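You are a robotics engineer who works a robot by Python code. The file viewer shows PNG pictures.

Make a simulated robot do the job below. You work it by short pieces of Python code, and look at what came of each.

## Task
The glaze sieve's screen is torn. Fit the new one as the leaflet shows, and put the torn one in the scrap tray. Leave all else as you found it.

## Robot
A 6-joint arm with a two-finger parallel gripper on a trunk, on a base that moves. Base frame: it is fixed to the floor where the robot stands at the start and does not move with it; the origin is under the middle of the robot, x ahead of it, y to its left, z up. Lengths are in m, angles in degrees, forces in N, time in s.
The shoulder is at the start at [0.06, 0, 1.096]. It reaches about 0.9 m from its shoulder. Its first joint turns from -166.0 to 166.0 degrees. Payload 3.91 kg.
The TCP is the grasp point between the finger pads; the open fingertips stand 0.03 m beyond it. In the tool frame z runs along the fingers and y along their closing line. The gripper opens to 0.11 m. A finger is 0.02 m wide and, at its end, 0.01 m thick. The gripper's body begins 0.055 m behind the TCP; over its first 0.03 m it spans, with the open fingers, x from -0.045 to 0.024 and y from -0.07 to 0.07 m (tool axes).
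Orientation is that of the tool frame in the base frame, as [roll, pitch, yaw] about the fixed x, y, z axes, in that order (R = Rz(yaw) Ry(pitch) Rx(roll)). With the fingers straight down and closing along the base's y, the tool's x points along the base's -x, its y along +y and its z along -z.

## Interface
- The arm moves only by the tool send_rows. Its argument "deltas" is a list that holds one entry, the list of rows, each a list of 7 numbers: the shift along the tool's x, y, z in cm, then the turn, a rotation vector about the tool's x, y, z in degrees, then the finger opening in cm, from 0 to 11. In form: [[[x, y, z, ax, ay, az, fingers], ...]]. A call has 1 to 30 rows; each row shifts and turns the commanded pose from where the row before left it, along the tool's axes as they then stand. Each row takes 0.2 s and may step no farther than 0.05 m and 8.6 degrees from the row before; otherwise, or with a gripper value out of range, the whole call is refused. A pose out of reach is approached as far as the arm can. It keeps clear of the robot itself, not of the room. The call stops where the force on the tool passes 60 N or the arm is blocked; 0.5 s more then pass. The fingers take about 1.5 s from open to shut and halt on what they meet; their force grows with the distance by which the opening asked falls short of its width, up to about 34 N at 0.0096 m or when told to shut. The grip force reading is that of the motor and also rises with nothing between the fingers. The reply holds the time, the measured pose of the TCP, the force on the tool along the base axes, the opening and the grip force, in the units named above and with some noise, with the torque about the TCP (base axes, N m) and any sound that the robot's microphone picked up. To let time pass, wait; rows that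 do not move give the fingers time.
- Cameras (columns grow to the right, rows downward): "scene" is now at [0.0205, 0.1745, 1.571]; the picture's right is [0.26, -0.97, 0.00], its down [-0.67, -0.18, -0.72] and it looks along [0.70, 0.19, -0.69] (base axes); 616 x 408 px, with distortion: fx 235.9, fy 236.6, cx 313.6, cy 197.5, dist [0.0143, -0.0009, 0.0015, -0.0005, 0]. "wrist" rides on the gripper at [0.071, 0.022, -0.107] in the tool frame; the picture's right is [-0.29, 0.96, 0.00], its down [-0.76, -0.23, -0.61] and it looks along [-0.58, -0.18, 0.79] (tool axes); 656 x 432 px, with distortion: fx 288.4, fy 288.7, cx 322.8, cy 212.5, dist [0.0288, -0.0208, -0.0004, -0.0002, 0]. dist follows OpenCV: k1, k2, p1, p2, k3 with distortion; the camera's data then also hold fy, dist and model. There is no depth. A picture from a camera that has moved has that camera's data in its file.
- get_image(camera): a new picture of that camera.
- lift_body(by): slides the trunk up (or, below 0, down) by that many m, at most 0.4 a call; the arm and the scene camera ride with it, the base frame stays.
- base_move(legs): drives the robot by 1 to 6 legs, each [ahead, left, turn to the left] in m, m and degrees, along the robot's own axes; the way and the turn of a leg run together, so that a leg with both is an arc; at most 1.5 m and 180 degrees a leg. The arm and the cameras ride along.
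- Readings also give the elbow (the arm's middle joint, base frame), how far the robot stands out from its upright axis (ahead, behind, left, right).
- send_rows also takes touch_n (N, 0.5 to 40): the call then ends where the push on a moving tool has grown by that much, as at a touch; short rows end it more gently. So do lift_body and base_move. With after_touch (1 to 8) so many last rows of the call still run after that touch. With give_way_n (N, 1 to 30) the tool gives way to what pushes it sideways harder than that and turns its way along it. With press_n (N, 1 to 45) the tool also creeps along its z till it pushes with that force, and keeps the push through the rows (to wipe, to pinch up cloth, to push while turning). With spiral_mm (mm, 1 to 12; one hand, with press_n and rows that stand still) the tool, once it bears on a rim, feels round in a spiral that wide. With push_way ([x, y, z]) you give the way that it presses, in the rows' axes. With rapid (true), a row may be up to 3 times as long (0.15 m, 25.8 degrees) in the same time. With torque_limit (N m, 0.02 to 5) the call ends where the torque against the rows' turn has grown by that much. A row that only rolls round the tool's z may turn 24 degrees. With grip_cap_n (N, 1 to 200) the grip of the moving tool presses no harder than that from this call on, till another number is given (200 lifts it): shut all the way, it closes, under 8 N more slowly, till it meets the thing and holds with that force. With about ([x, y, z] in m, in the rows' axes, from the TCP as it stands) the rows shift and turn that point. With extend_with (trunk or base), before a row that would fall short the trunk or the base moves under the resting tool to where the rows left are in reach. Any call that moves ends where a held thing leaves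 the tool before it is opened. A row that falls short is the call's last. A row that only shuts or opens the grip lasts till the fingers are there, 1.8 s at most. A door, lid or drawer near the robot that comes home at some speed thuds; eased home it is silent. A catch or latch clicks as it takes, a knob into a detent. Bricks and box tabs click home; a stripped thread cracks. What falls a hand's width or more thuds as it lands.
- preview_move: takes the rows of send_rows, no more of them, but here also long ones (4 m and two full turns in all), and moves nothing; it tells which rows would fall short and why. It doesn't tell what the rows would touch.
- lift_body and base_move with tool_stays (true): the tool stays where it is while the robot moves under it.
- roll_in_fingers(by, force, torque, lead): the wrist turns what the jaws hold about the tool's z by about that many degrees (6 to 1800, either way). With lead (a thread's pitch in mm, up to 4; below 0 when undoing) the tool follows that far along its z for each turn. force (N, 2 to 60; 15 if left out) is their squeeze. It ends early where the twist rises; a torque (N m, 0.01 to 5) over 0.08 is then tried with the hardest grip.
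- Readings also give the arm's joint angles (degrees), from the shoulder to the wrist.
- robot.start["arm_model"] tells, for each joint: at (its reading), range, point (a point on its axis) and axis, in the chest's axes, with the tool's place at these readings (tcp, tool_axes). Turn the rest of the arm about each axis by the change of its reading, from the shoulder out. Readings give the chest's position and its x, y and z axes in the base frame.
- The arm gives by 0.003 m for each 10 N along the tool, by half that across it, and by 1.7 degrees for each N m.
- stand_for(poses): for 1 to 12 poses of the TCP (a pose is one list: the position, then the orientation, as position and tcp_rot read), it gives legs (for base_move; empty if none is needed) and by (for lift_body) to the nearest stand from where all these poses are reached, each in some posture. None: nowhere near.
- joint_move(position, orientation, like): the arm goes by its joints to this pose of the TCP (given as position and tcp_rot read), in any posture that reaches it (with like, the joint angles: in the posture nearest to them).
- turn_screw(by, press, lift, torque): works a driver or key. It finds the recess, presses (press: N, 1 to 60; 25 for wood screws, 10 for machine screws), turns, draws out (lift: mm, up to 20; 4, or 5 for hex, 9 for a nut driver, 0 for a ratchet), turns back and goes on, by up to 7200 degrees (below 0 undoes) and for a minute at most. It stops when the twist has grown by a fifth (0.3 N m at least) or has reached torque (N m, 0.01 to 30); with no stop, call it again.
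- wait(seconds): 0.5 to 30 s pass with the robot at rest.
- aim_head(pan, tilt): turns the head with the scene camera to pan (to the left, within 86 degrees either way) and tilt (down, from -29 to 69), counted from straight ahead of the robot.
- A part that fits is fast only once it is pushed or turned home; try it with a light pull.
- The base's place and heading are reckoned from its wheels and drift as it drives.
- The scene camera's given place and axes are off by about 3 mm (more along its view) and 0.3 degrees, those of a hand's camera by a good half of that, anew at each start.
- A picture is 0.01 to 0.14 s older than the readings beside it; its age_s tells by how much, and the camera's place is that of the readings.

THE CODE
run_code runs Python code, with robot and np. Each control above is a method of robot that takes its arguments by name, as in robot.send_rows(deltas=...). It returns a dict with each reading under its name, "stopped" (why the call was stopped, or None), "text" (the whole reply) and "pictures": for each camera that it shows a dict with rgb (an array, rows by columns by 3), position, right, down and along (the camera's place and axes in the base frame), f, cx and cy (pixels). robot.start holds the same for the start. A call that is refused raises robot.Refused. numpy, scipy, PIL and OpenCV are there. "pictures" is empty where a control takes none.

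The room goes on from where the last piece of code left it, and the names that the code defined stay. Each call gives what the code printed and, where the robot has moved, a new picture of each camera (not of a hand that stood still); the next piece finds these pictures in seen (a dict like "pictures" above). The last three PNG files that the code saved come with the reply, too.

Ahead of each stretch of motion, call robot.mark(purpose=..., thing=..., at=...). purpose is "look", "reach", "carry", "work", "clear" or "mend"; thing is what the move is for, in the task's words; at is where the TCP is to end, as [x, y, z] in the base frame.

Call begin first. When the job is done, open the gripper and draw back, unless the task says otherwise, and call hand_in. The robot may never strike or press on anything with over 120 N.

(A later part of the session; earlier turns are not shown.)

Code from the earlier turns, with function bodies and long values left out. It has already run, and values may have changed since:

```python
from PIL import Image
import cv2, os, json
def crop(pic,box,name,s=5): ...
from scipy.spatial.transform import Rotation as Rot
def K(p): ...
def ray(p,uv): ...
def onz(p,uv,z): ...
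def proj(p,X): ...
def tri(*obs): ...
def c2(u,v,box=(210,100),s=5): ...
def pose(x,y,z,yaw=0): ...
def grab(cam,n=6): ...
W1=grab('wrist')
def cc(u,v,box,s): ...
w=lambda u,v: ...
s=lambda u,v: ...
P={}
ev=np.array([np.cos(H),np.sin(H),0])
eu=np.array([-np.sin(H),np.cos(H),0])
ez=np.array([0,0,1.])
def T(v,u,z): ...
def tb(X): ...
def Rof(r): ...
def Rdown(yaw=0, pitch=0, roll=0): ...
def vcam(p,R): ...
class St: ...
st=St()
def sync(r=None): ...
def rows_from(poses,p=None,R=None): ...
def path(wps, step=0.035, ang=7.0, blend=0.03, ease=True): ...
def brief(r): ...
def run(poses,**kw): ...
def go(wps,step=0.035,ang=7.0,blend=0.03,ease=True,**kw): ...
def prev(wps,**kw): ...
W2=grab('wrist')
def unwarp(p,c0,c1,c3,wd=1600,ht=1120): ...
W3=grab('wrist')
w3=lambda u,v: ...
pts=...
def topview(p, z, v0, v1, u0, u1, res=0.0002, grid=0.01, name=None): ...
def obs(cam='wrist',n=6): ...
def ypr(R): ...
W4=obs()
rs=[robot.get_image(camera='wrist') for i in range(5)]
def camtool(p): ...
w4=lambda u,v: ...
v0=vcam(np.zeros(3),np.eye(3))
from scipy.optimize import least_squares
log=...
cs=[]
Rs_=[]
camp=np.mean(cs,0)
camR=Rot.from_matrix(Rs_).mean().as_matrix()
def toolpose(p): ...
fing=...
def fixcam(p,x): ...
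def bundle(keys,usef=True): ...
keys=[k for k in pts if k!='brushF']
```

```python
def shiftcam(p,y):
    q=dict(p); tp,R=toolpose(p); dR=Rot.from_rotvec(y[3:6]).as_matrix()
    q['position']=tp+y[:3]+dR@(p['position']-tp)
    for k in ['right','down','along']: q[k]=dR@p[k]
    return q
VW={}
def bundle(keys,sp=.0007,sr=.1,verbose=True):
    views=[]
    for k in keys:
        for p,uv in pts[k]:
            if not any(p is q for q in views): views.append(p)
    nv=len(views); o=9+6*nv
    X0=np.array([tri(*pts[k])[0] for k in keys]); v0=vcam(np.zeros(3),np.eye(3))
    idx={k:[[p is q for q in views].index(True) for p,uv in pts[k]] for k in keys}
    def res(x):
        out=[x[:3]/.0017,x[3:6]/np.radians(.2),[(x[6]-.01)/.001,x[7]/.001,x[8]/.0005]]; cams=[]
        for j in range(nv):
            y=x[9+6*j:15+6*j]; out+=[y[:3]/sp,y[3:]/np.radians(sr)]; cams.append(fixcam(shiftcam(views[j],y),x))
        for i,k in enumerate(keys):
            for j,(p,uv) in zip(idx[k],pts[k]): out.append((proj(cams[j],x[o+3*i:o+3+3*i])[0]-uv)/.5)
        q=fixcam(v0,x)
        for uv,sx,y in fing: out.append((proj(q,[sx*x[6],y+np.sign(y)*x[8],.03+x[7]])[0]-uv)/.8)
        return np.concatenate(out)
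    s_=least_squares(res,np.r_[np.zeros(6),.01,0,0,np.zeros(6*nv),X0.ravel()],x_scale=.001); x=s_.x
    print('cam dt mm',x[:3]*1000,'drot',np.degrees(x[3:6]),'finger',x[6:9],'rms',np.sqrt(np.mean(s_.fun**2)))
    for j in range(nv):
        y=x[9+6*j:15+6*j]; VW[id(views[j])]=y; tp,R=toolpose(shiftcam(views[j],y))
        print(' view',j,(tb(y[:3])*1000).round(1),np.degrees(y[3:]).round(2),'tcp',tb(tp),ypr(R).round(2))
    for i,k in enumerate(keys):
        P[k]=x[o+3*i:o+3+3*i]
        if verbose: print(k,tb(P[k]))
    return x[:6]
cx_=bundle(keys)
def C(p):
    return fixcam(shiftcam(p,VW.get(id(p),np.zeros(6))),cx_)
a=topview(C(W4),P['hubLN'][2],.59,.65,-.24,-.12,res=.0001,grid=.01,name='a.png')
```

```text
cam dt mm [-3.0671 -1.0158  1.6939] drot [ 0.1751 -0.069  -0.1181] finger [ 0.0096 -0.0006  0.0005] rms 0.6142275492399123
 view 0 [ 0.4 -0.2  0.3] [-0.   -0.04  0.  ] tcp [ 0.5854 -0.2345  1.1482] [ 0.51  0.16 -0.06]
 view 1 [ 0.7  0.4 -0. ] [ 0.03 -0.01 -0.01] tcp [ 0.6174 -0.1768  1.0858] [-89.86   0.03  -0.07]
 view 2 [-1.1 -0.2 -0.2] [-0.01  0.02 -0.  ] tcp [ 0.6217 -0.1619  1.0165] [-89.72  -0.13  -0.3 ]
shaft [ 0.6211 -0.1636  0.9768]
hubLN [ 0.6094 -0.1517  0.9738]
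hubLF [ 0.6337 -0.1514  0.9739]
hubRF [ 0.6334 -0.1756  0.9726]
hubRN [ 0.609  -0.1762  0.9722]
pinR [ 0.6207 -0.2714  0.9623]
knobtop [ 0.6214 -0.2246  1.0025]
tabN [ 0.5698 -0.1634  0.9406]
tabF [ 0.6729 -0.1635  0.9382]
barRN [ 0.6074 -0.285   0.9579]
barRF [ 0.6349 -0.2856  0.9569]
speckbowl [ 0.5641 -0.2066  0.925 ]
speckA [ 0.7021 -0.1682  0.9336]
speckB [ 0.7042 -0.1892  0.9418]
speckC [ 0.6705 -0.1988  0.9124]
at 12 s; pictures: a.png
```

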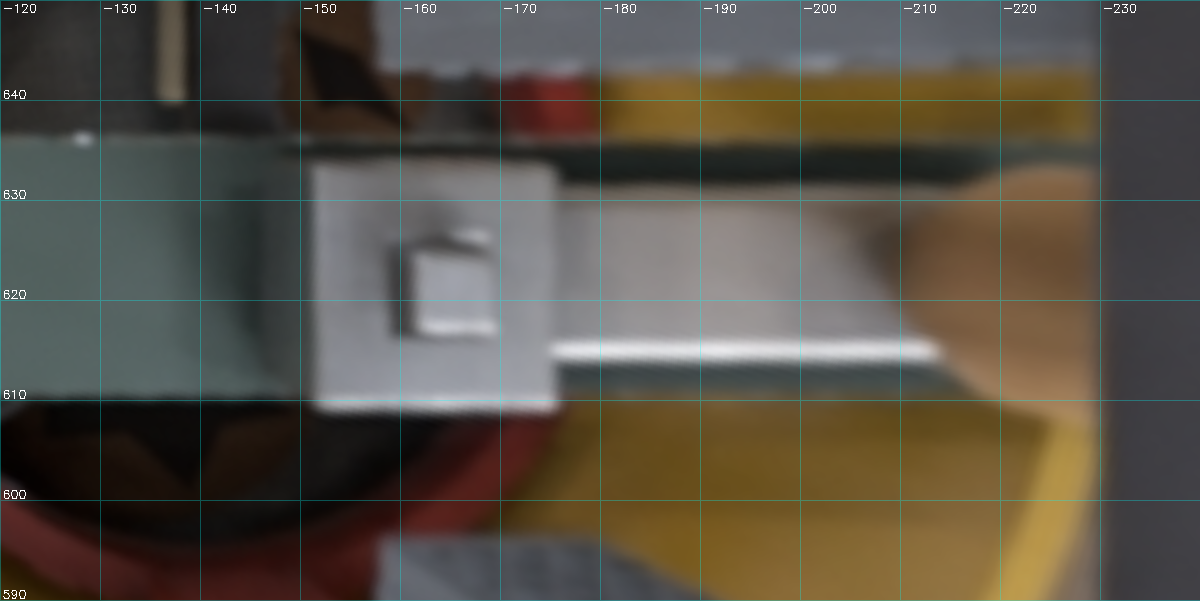

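```python
CV,CU=.6207,-.1628   # commanded place of the sieve's axis
RD=Rdown(-90)
r=go([(T(CV,CU,.989),RD,3.6)],step=.015)
def grip(g,**kw):
    r=run([(st.p.copy(),st.R.copy(),g)],**kw); return r
r=grip(0)
G={}; G['crank']=obs(); G['crank_cmd']=(st.p.copy(),st.R.copy())
print(tb(toolpose(G['crank'])[0]),ypr(toolpose(G['crank'])[1]))
crop(G['crank'],(220,60,460,260),'a.png',6)
```

```text
t 13.0 vuz [ 0.6199 -0.1653  0.9897] rot [-179.9, 0.2, 121.8] F [ 0.2  0.1 -0.5] M [0.01, 0.01, -0.03] gap 0.0357 grip 0.0 stop None
    joint angles: [14.2, 31.8, 0.0, 95.2, -0.4, 52.9, 76.4]
    joints allow a turn about the tool's z of: [90.0, -240.0]
t 13.6 vuz [ 0.6197 -0.1646  0.99  ] rot [180.0, -0.1, 121.6] F [0.3 0.3 0.2] M [-0.07, 0.03, 0.03] gap 0.0238 grip 33.5 stop None
    mean force: [0.18, 0.17, 0.24]
    joint angles: [14.4, 31.7, 0.0, 95.3, 0.1, 53.0, 75.8]
    joints allow a turn about the tool's z of: [90.0, -240.0]
[ 0.62   -0.1646  0.9902] [-89.768   -0.0161   0.1649]
at 14 s; pictures: scene, wrist, a.png
```

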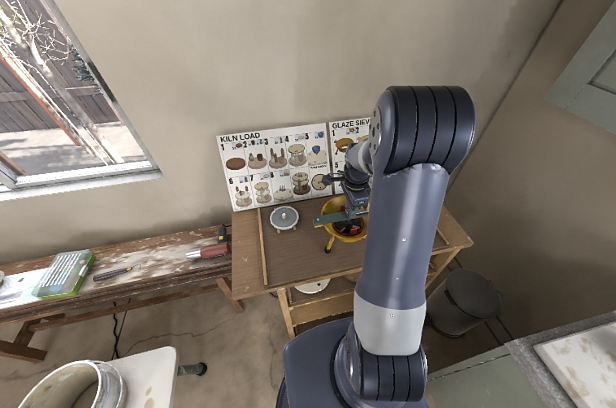

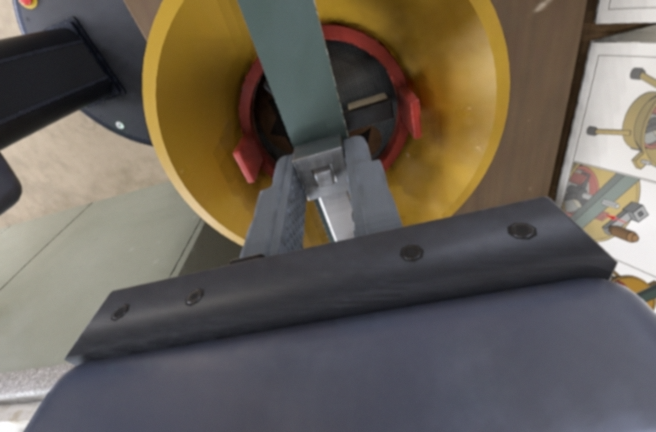

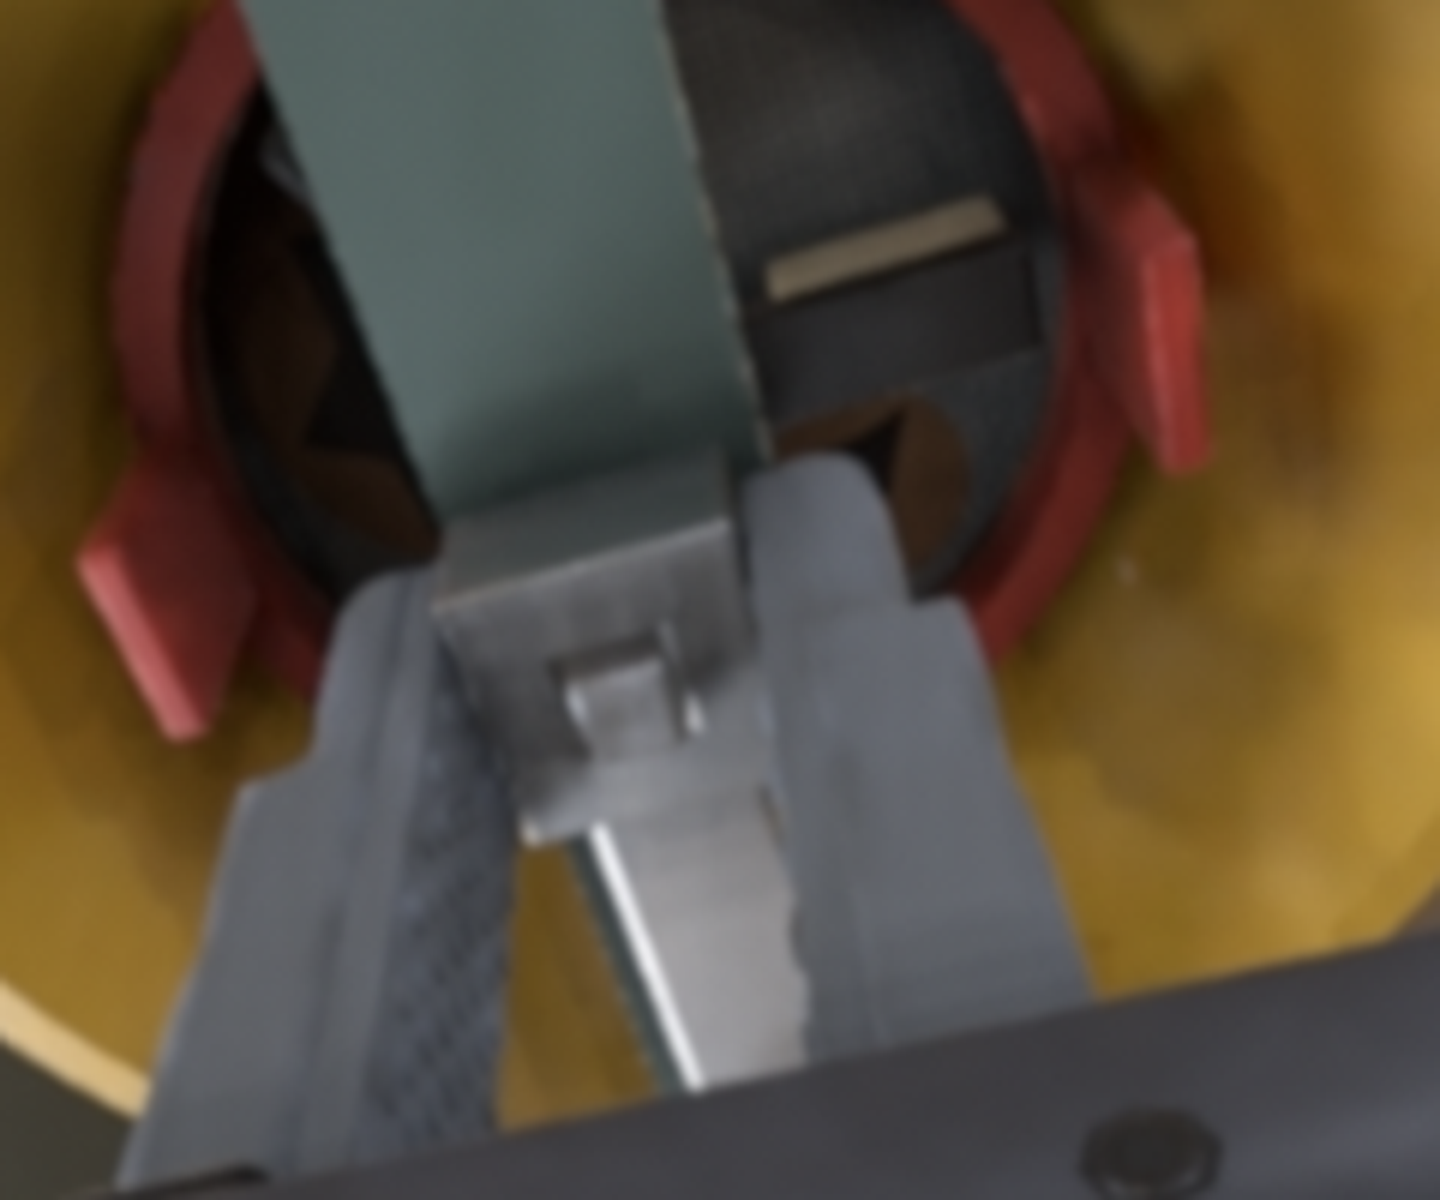

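```python
print('mat mark',tb(tri((C(W1),cc(683,887,(270,0),5)),(C(W4),(522,5.5)))[0]))
robot.mark(purpose="carry",thing="crank",at=list(map(float,T(.535,.075,.865))))
r=go([(T(CV,CU,1.016),RD,0)],step=.006,ease=False,touch_n=8)
W5=obs(); crop(W5,(220,60,460,260),'a.png',6)
```

```text
mat mark [ 0.795  -0.1509  0.8294]
t 15.1 vuz [ 0.6198 -0.1641  1.0149] rot [180.0, -0.2, 121.6] F [ 0.4 -0.1 -1.3] M [0.03, -0.02, -0.01] gap 0.0238 grip 33.7 stop None
    joint angles: [14.3, 29.0, 0.0, 93.9, 0.2, 57.0, 75.9]
    joints allow a turn about the tool's z of: [90.0, -250.0]
at 15 s; pictures: scene, wrist, a.png
```

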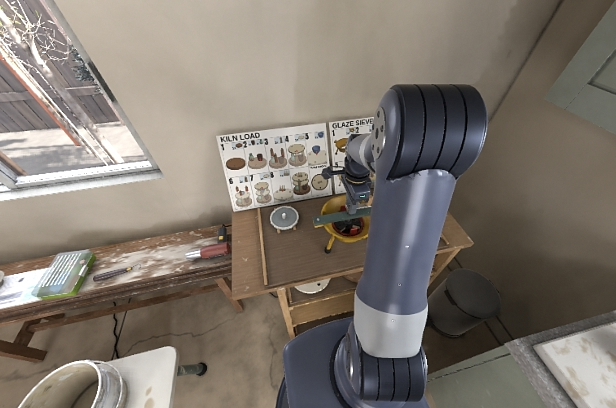

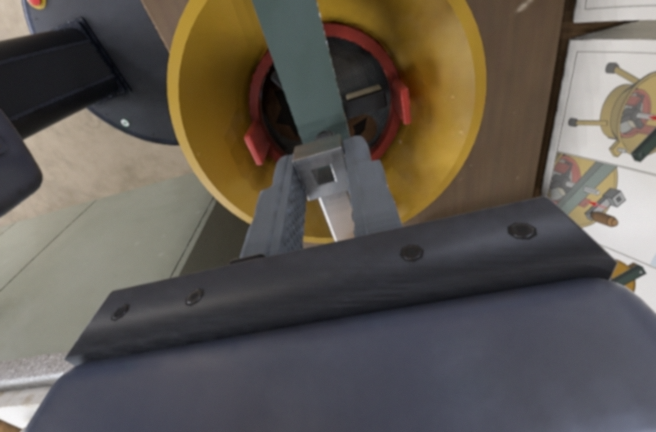

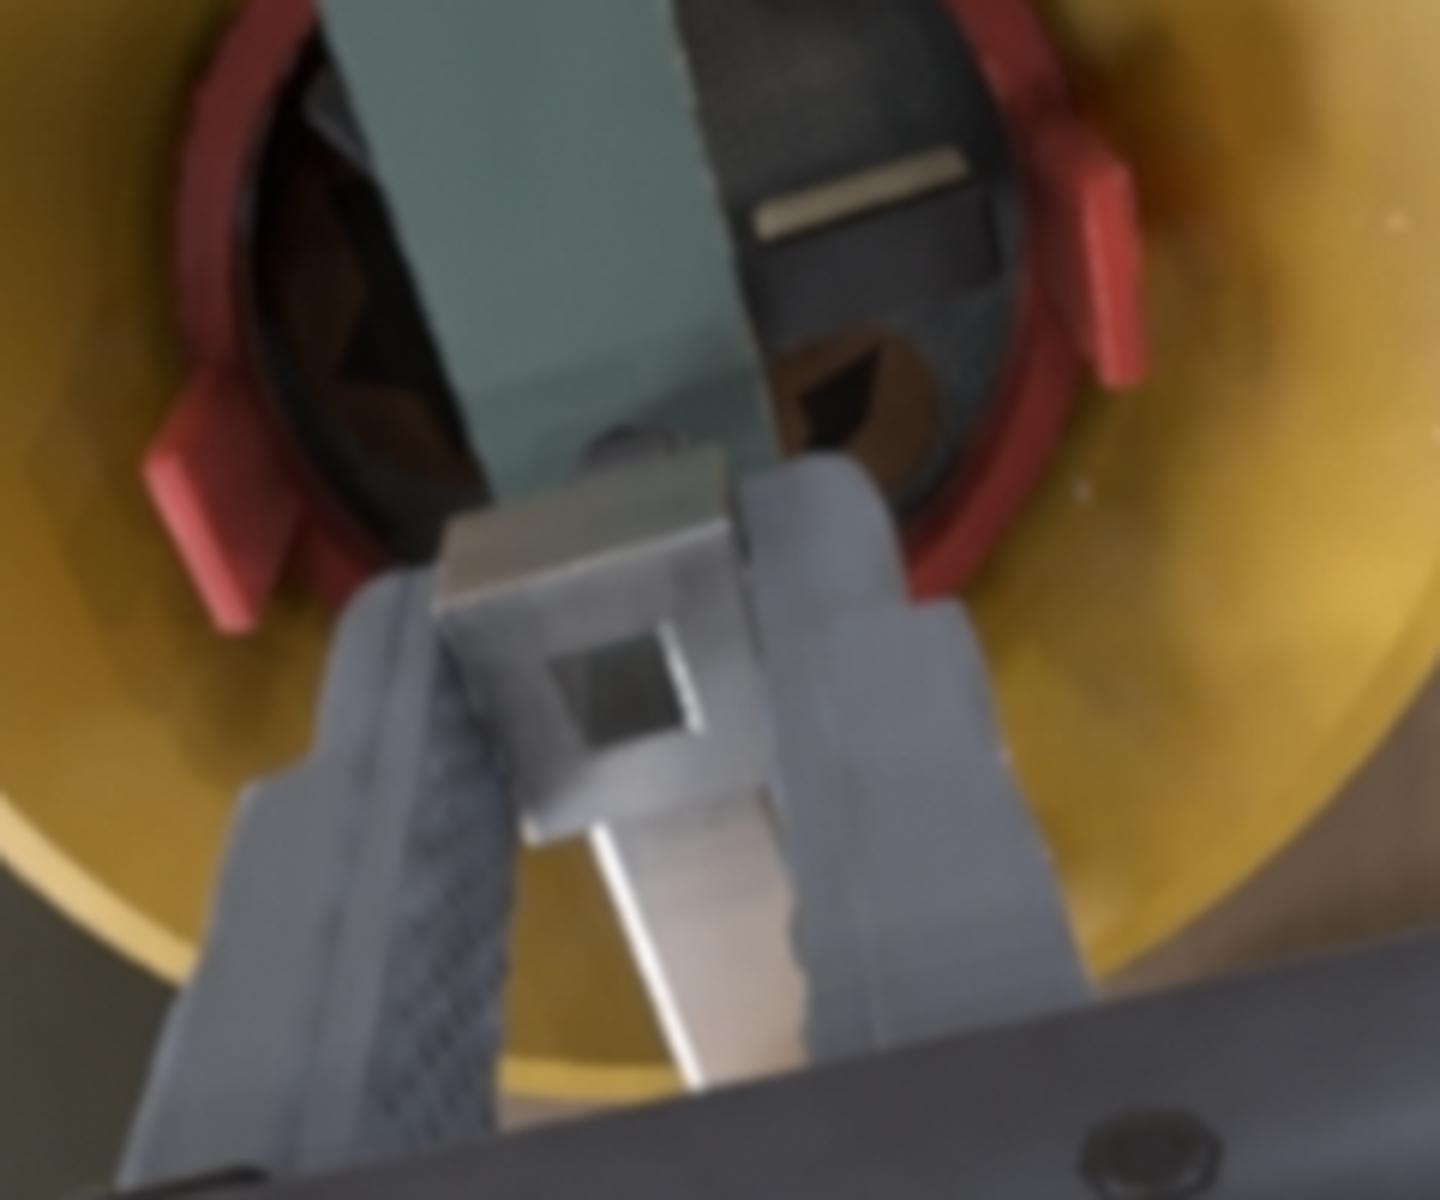

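```python
wp=[(T(CV,CU,1.035),RD,0),(T(.54,.07,1.03),RD,0),(T(.535,.075,.876),RD,0)]
prev(wp)
r=go(wp,step=.04,blend=.05)
W6=obs()
r=go([(T(.535,.075,.852),RD,0)],step=.003,ease=False,touch_n=3)
W7=obs(); print(tb(toolpose(W7)[0]),ypr(toolpose(W7)[1]))
```

```text
every row is in reach
t 18.0 vuz [0.5341 0.0732 0.8746] rot [-180.0, 0.0, 121.7] F [ 1.2  0.2 -0.6] M [0.02, 0.01, -0.01] gap 0.0238 grip 33.4 stop None
    joint angles: [-22.9, 41.0, 0.0, 111.0, -0.1, 27.9, 113.4]
    joints allow a turn about the tool's z of: [60.0, -280.0]
t 19.7 vuz [0.5343 0.0734 0.8628] rot [-180.0, 0.0, 121.7] F [ 0.   0.2 -1. ] M [0.05, 0.03, 0.03] gap 0.0238 grip 33.8 stop stopped in row 6: the force on the tool changed by as much as was asked; the commanded pose now lies on the row's line, as far along as the tool got
    joint angles: [-23.1, 43.0, 0.0, 110.8, -0.2, 26.2, 113.5]
    joints allow a turn about the tool's z of: [60.0, -280.0]
    stopped in row 6: the force on the tool changed by as much as was asked; the commanded pose now lies on the row's line, as far along as the tool got
[0.5342 0.0741 0.8622] [-89.7855   0.0658   0.0404]
at 20 s; pictures: scene, wrist
```

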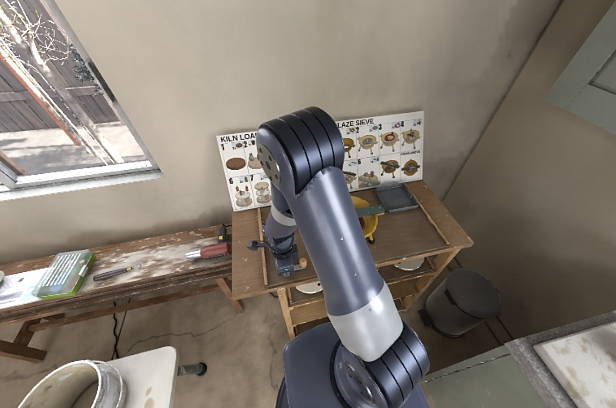

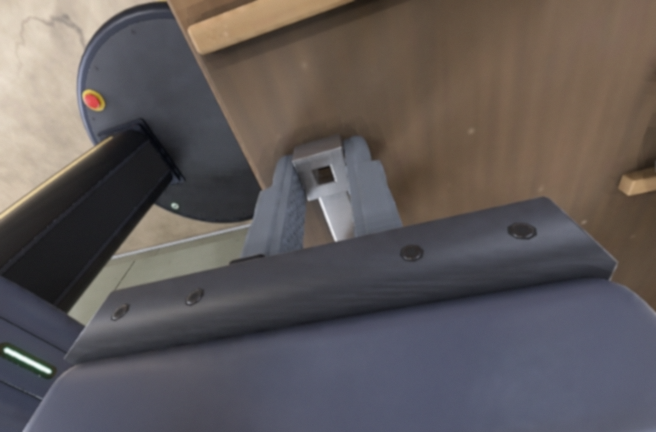

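```python
def run(poses,**kw):
    r=None
    for i in range(0,len(poses),30):
        ch=poses[i:i+30]; p0=st.p.copy(); R0=st.R.copy()
        r=robot.send_rows(deltas=[rows_from(ch)],**kw); st.last=r
        st.p,st.R,st.g=ch[-1]
        if r['stopped']:
            m=(np.array(r['position'])+toolpose(robot.get_image(camera='wrist')['pictures']['wrist'])[0])/2
            best=None; a=p0
            for (b,Q,g) in ch:
                d=b-a; k=np.clip((m-a)@d/max(d@d,1e-12),0,1); q=a+k*d; e=np.linalg.norm(q-m)
                if best is None or e<best[0]: best=(e,q,Q,g)
                a=b
            _,st.p,st.R,st.g=best
            break
    brief(r); return r
st.p=T(.535,.075,.8625); st.R=RD.copy()
G['crank_put']=(st.p.copy(),W7)
robot.mark(purpose="clear",thing="crank",at=list(map(float,T(.535,.075,.92))))
r=grip(3.8)
W8=obs()
robot.mark(purpose="reach",thing="bar",at=list(map(float,T(CV,CU,.98))))
r=go([(T(.535,.075,.93),RD,3.8),(T(.55,.05,1.04),RD,4.4),(T(CV,CU,1.04),RD,4.4),(T(CV,CU,1.018),RD,4.4)],step=.04,blend=.05)
W9=obs(); S9=obs('scene'); print(tb(toolpose(W9)[0]),ypr(toolpose(W9)[1]))
crop(W8,(220,60,460,260),'a.png',4);crop(W9,(180,0,520,260),'b.png',5);crop(S9,(250,190,390,300),'c.png',8)
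```

```text
t 20.2 vuz [0.5347 0.0732 0.8623] rot [-180.0, 0.0, 121.7] F [ 0.  -0.4  0.7] M [0.02, 0.01, -0.05] gap 0.0376 grip 0.2 stop None
    mean force: [0.03, -0.06, -0.16]
    joint angles: [-23.0, 43.1, 0.0, 110.7, -0.2, 26.2, 113.5]
    joints allow a turn about the tool's z of: [60.0, -280.0]
t 23.1 vuz [ 0.6203 -0.1638  1.0175] rot [179.9, -0.1, 121.7] F [-0.3 -0.5  0.6] M [0.01, 0.02, 0.04] gap 0.0438 grip 0.1 stop None
    joint angles: [14.3, 28.8, 0.0, 93.8, 0.2, 57.3, 75.9]
    joints allow a turn about the tool's z of: [90.0, -240.0]
[ 0.6207 -0.1633  1.0171] [-89.8266  -0.0868   0.084 ]
at 23 s; pictures: scene, wrist, a.png, b.png, c.png
```

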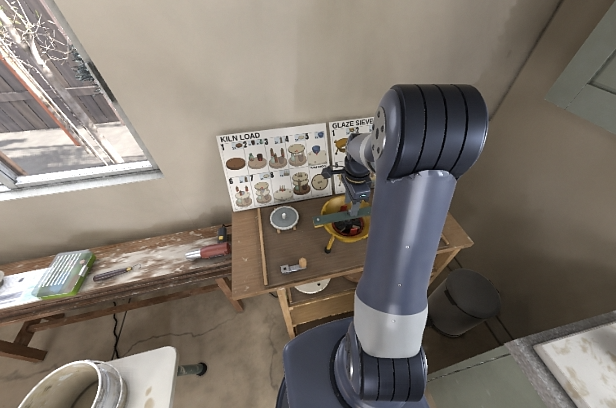

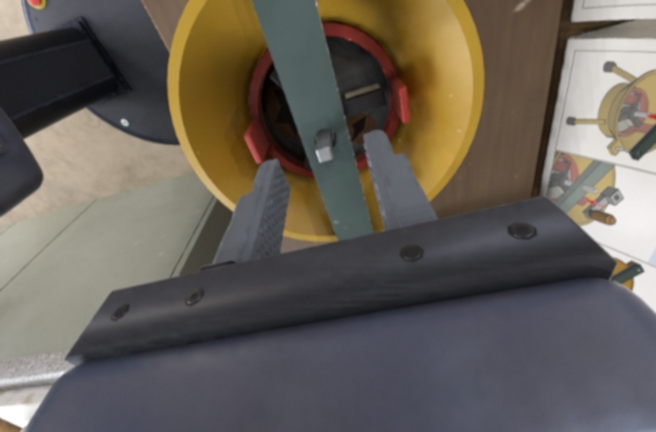

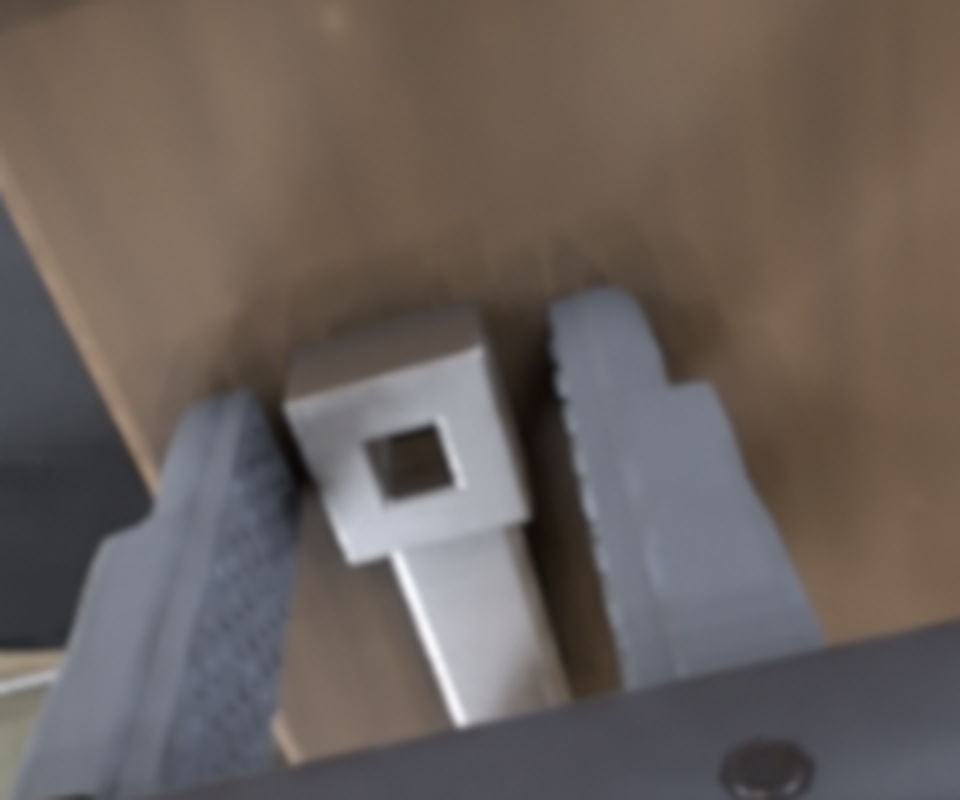

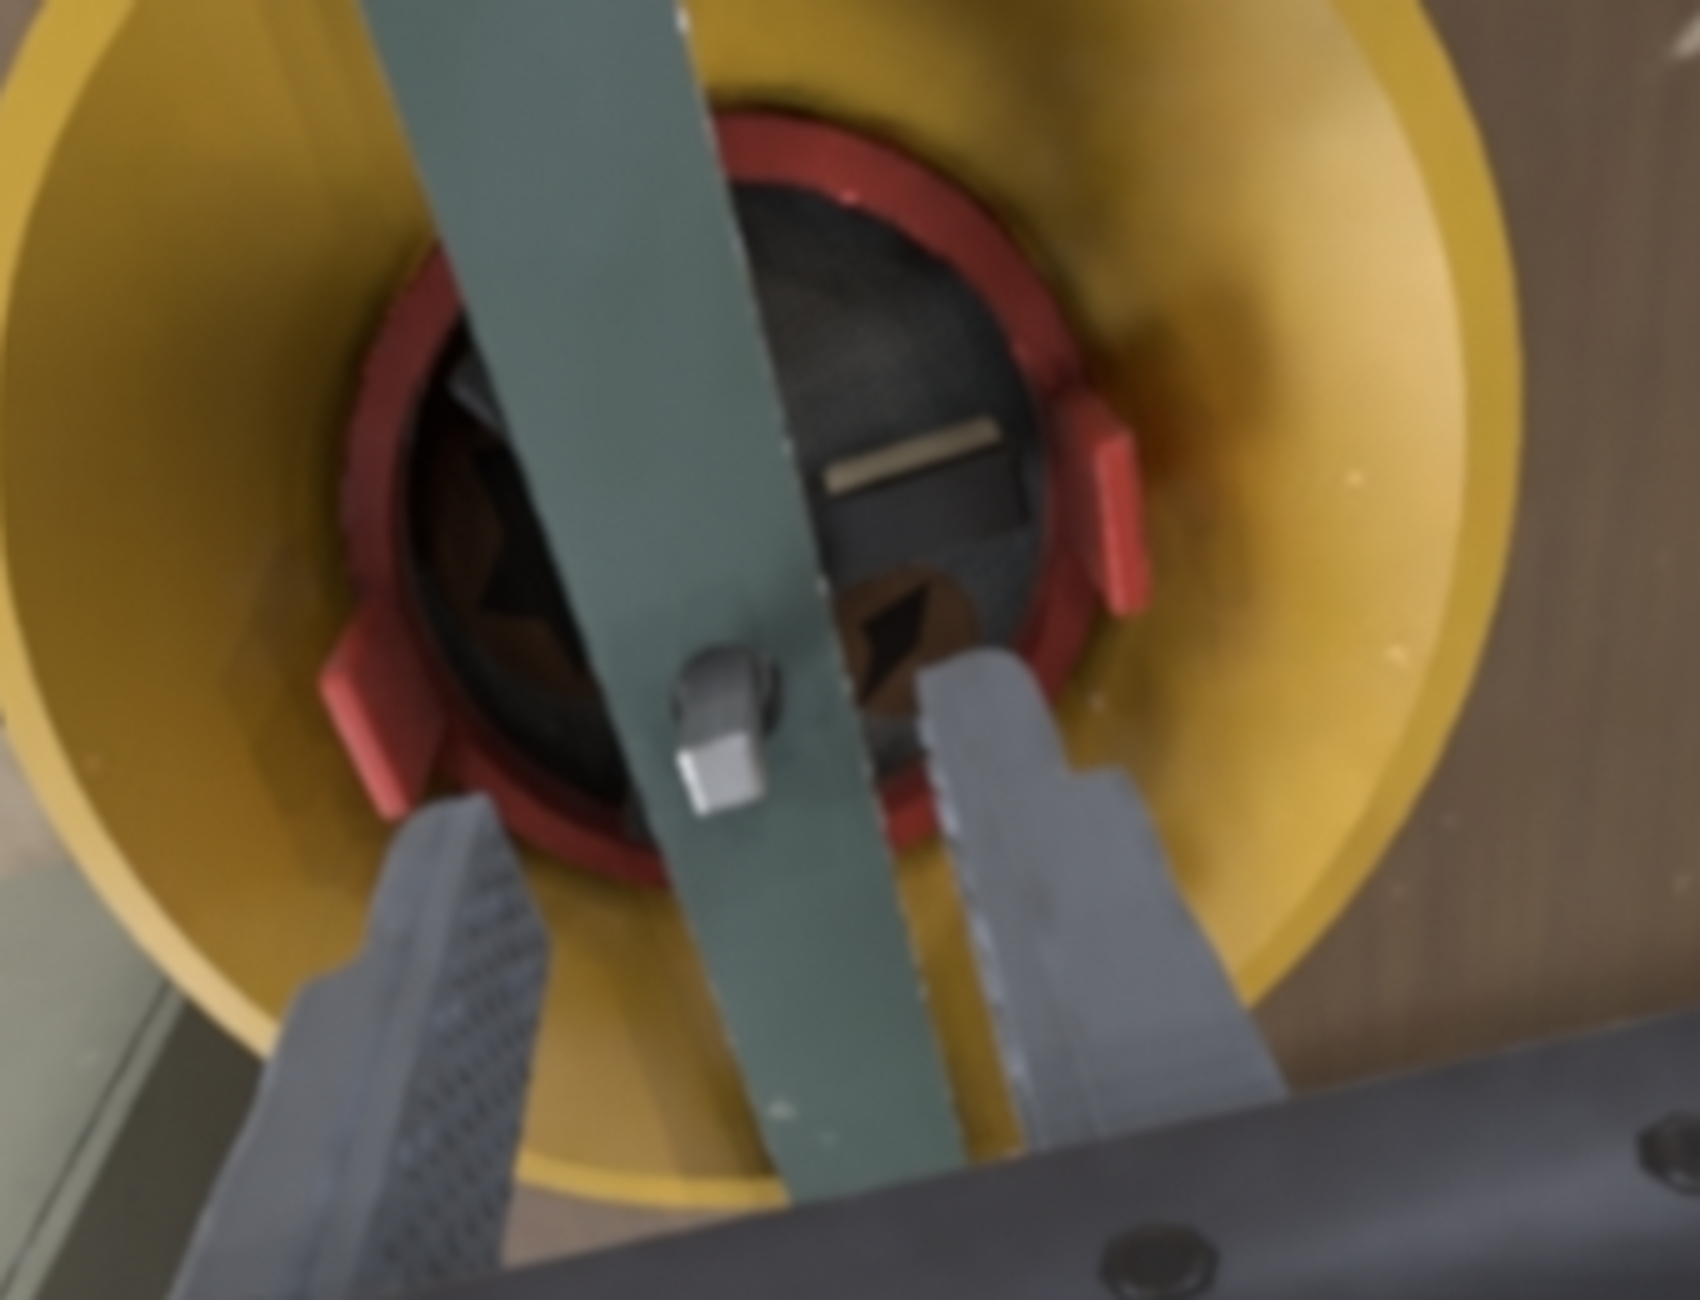

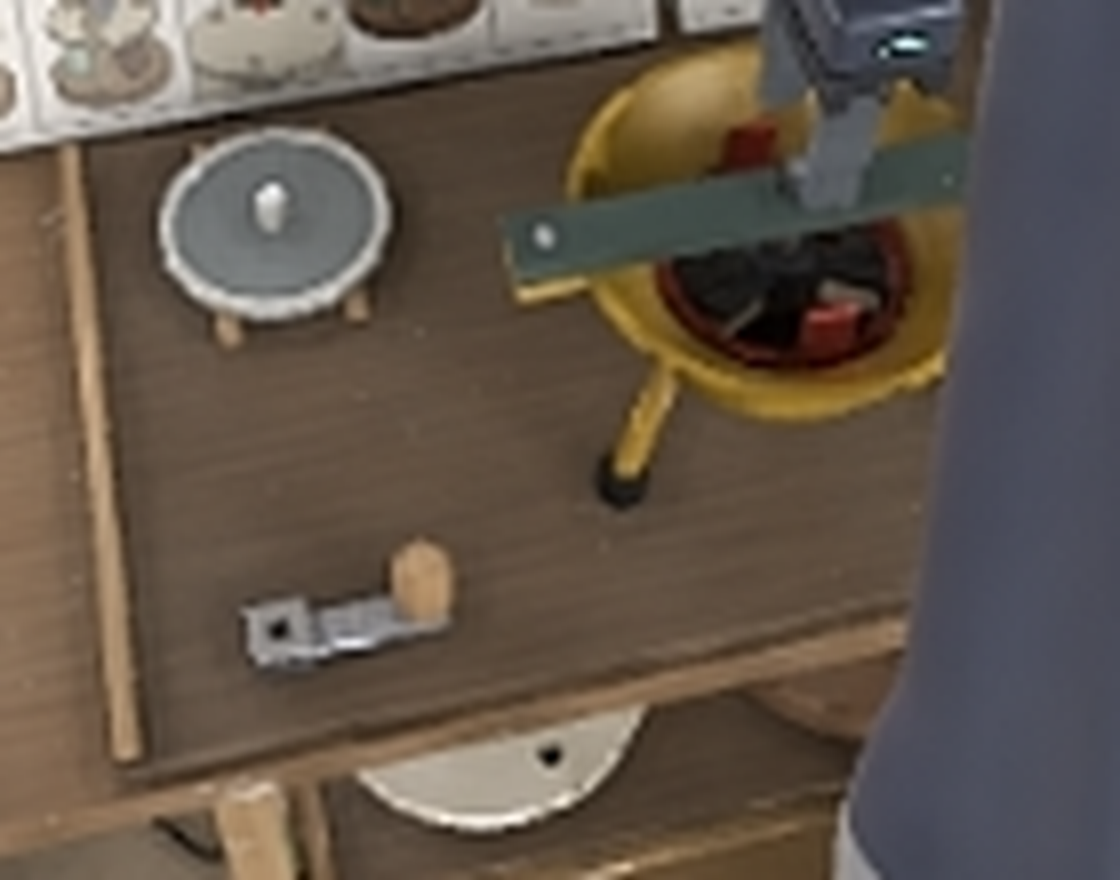

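```python
from scipy.ndimage import map_coordinates, gaussian_filter1d
def chan(p,kind):
    a=p['rgb'].astype(float)
    return {'yel':(a[...,0]+a[...,1])/2-a[...,2],'lum':a.mean(2),'red':a[...,0]-a[...,1],'grn':a[...,1]-a[...,0]}[kind]
def edges(p,X,Nrm,kind,sign,w=3,thr=4):
    # X pts 3D, Nrm outward 3D dirs; returns subpixel edge pixels + image normals
    im=chan(p,kind); uv=proj(p,X); n=proj(p,X+Nrm*1e-3)-uv; n/=np.linalg.norm(n,axis=1)[:,None]
    t=np.arange(-w,w+.01,.1); out=[]
    for i in range(len(X)):
        if not(w+1<uv[i,0]<im.shape[1]-w-2 and w+1<uv[i,1]<im.shape[0]-w-2): continue
        q=uv[i]+t[:,None]*n[i]; f=map_coordinates(im,[q[:,1],q[:,0]],order=1)
        g=sign*np.gradient(gaussian_filter1d(f,6,mode='nearest'),.1); j=g.argmax()
        if g[j]>thr and 4<j<len(t)-5: out.append((i,q[j],n[i]))
    return out
def circ(c,r,th): 
    N=np.cos(th)[:,None]*ev+np.sin(th)[:,None]*eu
    return T(*c)+r*N,N
def fitcirc(views,c,r,kind,sign,fixz=False,fixr=False,w=3,thr=4,it=3,show=None):
    x=np.r_[c,r]; x0=x.copy(); th=np.linspace(0,2*np.pi,180,endpoint=False)
    for k in range(it):
        E=[]
        for p in views:
            X,N=circ(x[:3],x[3],th); e=edges(p,X,N,kind,sign,w,thr)
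            if e: E.append((p,th[[a[0] for a in e]],np.array([a[1] for a in e]),np.array([a[2] for a in e])))
        def res(y):
            o=[((proj(p,circ(y[:3],y[3],t)[0])-q)*n).sum(1) for p,t,q,n in E]
            return np.concatenate(o+[[(y[2]-x0[2])*(1e5 if fixz else 0),(y[3]-x0[3])*(1e5 if fixr else 0)]])
        x=least_squares(res,x,x_scale=.001).x if k==0 and False else x
        s_=least_squares(lambda y:np.r_[np.sign(res(y)[:-2])*np.sqrt(np.log1p((res(y)[:-2]/.5)**2)),res(y)[-2:]],x,x_scale=.001); x=s_.x
    rr=res(x)[:-2]; print('circle',x,'n',len(rr),'inl',(abs(rr)<.7).sum(),'med',np.median(abs(rr)).round(2))
    if show:
        p=views[-1]; im=cv2.resize(p['rgb'],None,fx=3,fy=3,interpolation=cv2.INTER_CUBIC)
        for q in proj(p,circ(x[:3],x[3],th)[0]): cv2.circle(im,tuple(((q+.5)*3-.5).round().astype(int).tolist()),1,(0,255,255),-1)
        Image.fromarray(im[:800,300:1700]).save(show)
    return x
rim=fitcirc([C(W1),C(W3),C(W4),C(W9)],(.6213,-.1637,.948),.091,'yel',-1,w=4,show='a.png')
for W in [W3,W4,G['crank'],W5,W9]: fitcirc([C(W)],rim[:3],rim[3],'yel',-1,fixz=True)
a=topview(C(W9),.957,.595,.645,-.27,-.09,res=.00012,grid=.01,name='b.png')
a=topview(C(W1),.957,.595,.645,-.30,-.03,res=.00016,grid=.01,name='c.png')
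```

```text
circle [ 0.6213 -0.1635  0.9453  0.0954] n 413 inl 356 med 0.26
circle [ 0.6212 -0.1635  0.9453  0.0955] n 101 inl 96 med 0.1
circle [ 0.6211 -0.1636  0.9453  0.0956] n 108 inl 92 med 0.11
circle [ 0.6206 -0.1639  0.9453  0.0958] n 86 inl 84 med 0.15
circle [ 0.6206 -0.1645  0.9453  0.0954] n 108 inl 101 med 0.13
circle [ 0.6214 -0.1634  0.9453  0.0952] n 99 inl 99 med 0.11
at 23 s; pictures: a.png, b.png, c.png
```

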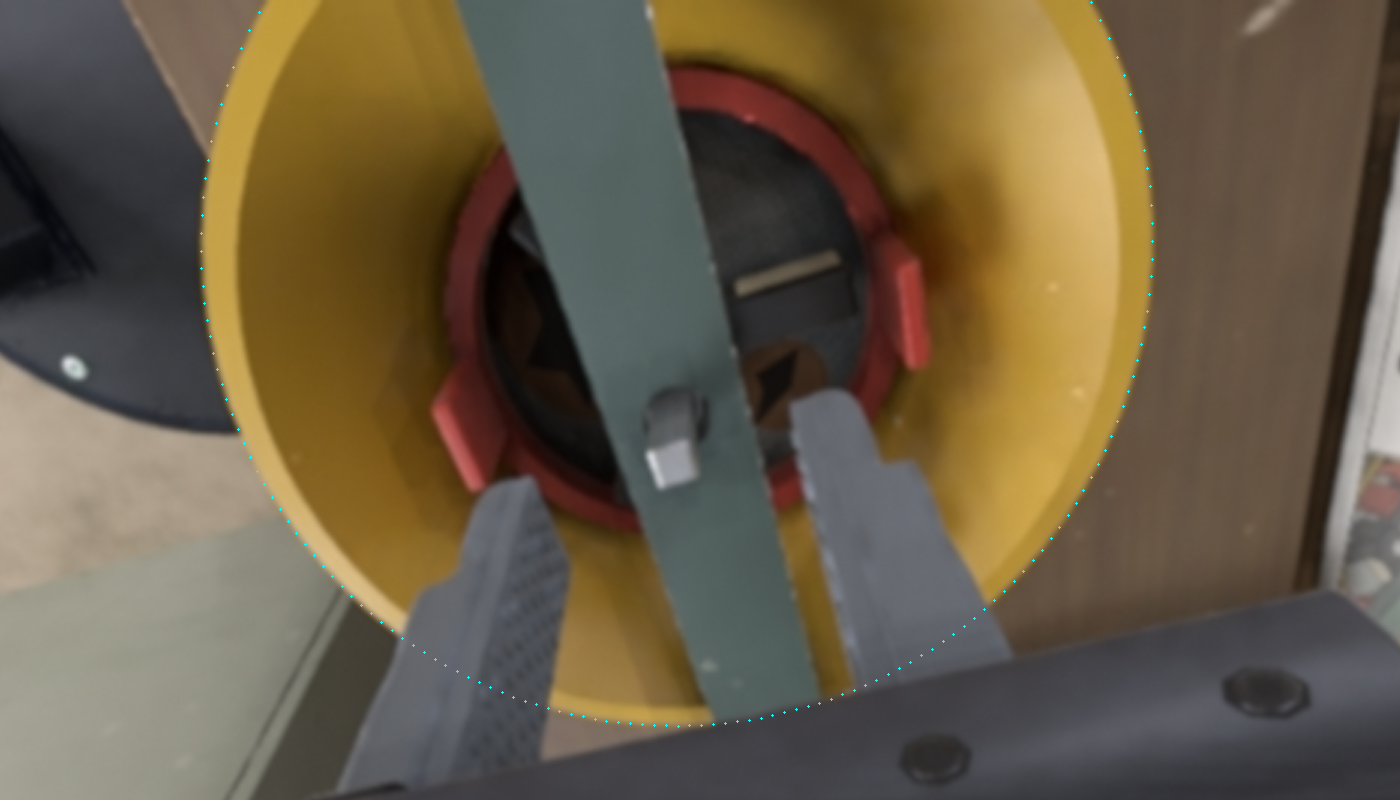

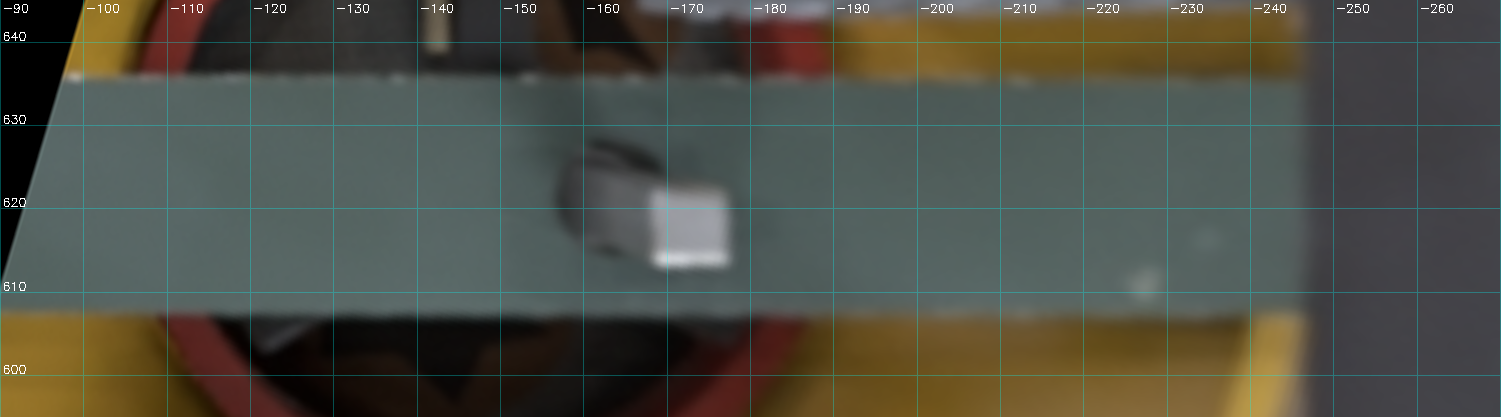

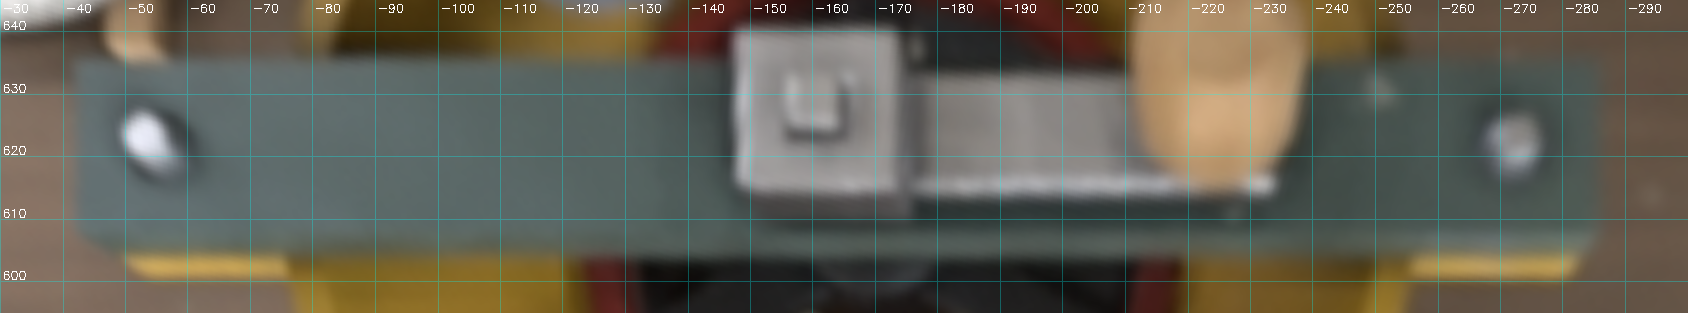

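```python
CV,CU=.6215,-.1628
r=go([(T(CV,CU,.978),RD,3.9)],step=.018)
G['bar_open']=obs()
r=grip(0)
G['bar']=obs(); G['bar_cmd']=st.p.copy(); print(tb(toolpose(G['bar'])[0]),ypr(toolpose(G['bar'])[1]))
robot.mark(purpose="carry",thing="bar",at=list(map(float,T(.53,-.365,.862))))
if 0.025<r['finger_gap']<0.031:
    r=go([(T(CV,CU,1.016),RD,0)],step=.006,ease=False,touch_n=6)
W10=obs(); print(tb(toolpose(W10)[0]),ypr(toolpose(W10)[1]))
crop(G['bar'],(220,40,460,260),'a.png',5);crop(W10,(220,40,460,260),'b.png',5)
```

```text
t 24.2 vuz [ 0.6199 -0.1638  0.9784] rot [-179.8, -0.1, 121.7] F [-0.1 -0.4  0. ] M [0.0, -0.01, -0.01] gap 0.0396 grip 0.0 stop None
    joint angles: [14.2, 33.2, 0.0, 95.6, 0.1, 51.3, 76.0]
    joints allow a turn about the tool's z of: [90.0, -250.0]
t 25.0 vuz [ 0.6203 -0.1636  0.9789] rot [-179.8, 0.0, 121.7] F [0.9 1.6 2.2] M [-0.04, 0.05, -0.04] gap 0.0276 grip 34.0 stop None
    mean force: [-0.23, 0.42, 0.42]
    joint angles: [14.2, 33.2, 0.0, 95.5, 0.1, 51.4, 76.1]
    joints allow a turn about the tool's z of: [90.0, -250.0]
[ 0.6206 -0.164   0.9784] [-89.8894   0.107    0.0714]
t 25.9 vuz [ 0.6197 -0.1642  0.9788] rot [-179.8, -0.1, 121.7] F [-0.  -0.2  0.3] M [-0.02, -0.02, 0.03] gap 0.0276 grip 33.9 stop stopped in row 2: the force on the tool changed by as much as was asked; the commanded pose now lies on the row's line, as far along as the tool got
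    joint angles: [14.3, 33.1, 0.0, 95.6, 0.1, 51.4, 76.0]
    joints allow a turn about the tool's z of: [90.0, -250.0]
    heard: pop
    stopped in row 2: the force on the tool changed by as much as was asked; the commanded pose now lies on the row's line, as far along as the tool got
[ 0.6219 -0.1644  0.9784] [-89.7633   0.0973   0.0368]
at 26 s; pictures: scene, wrist, a.png, b.png
```

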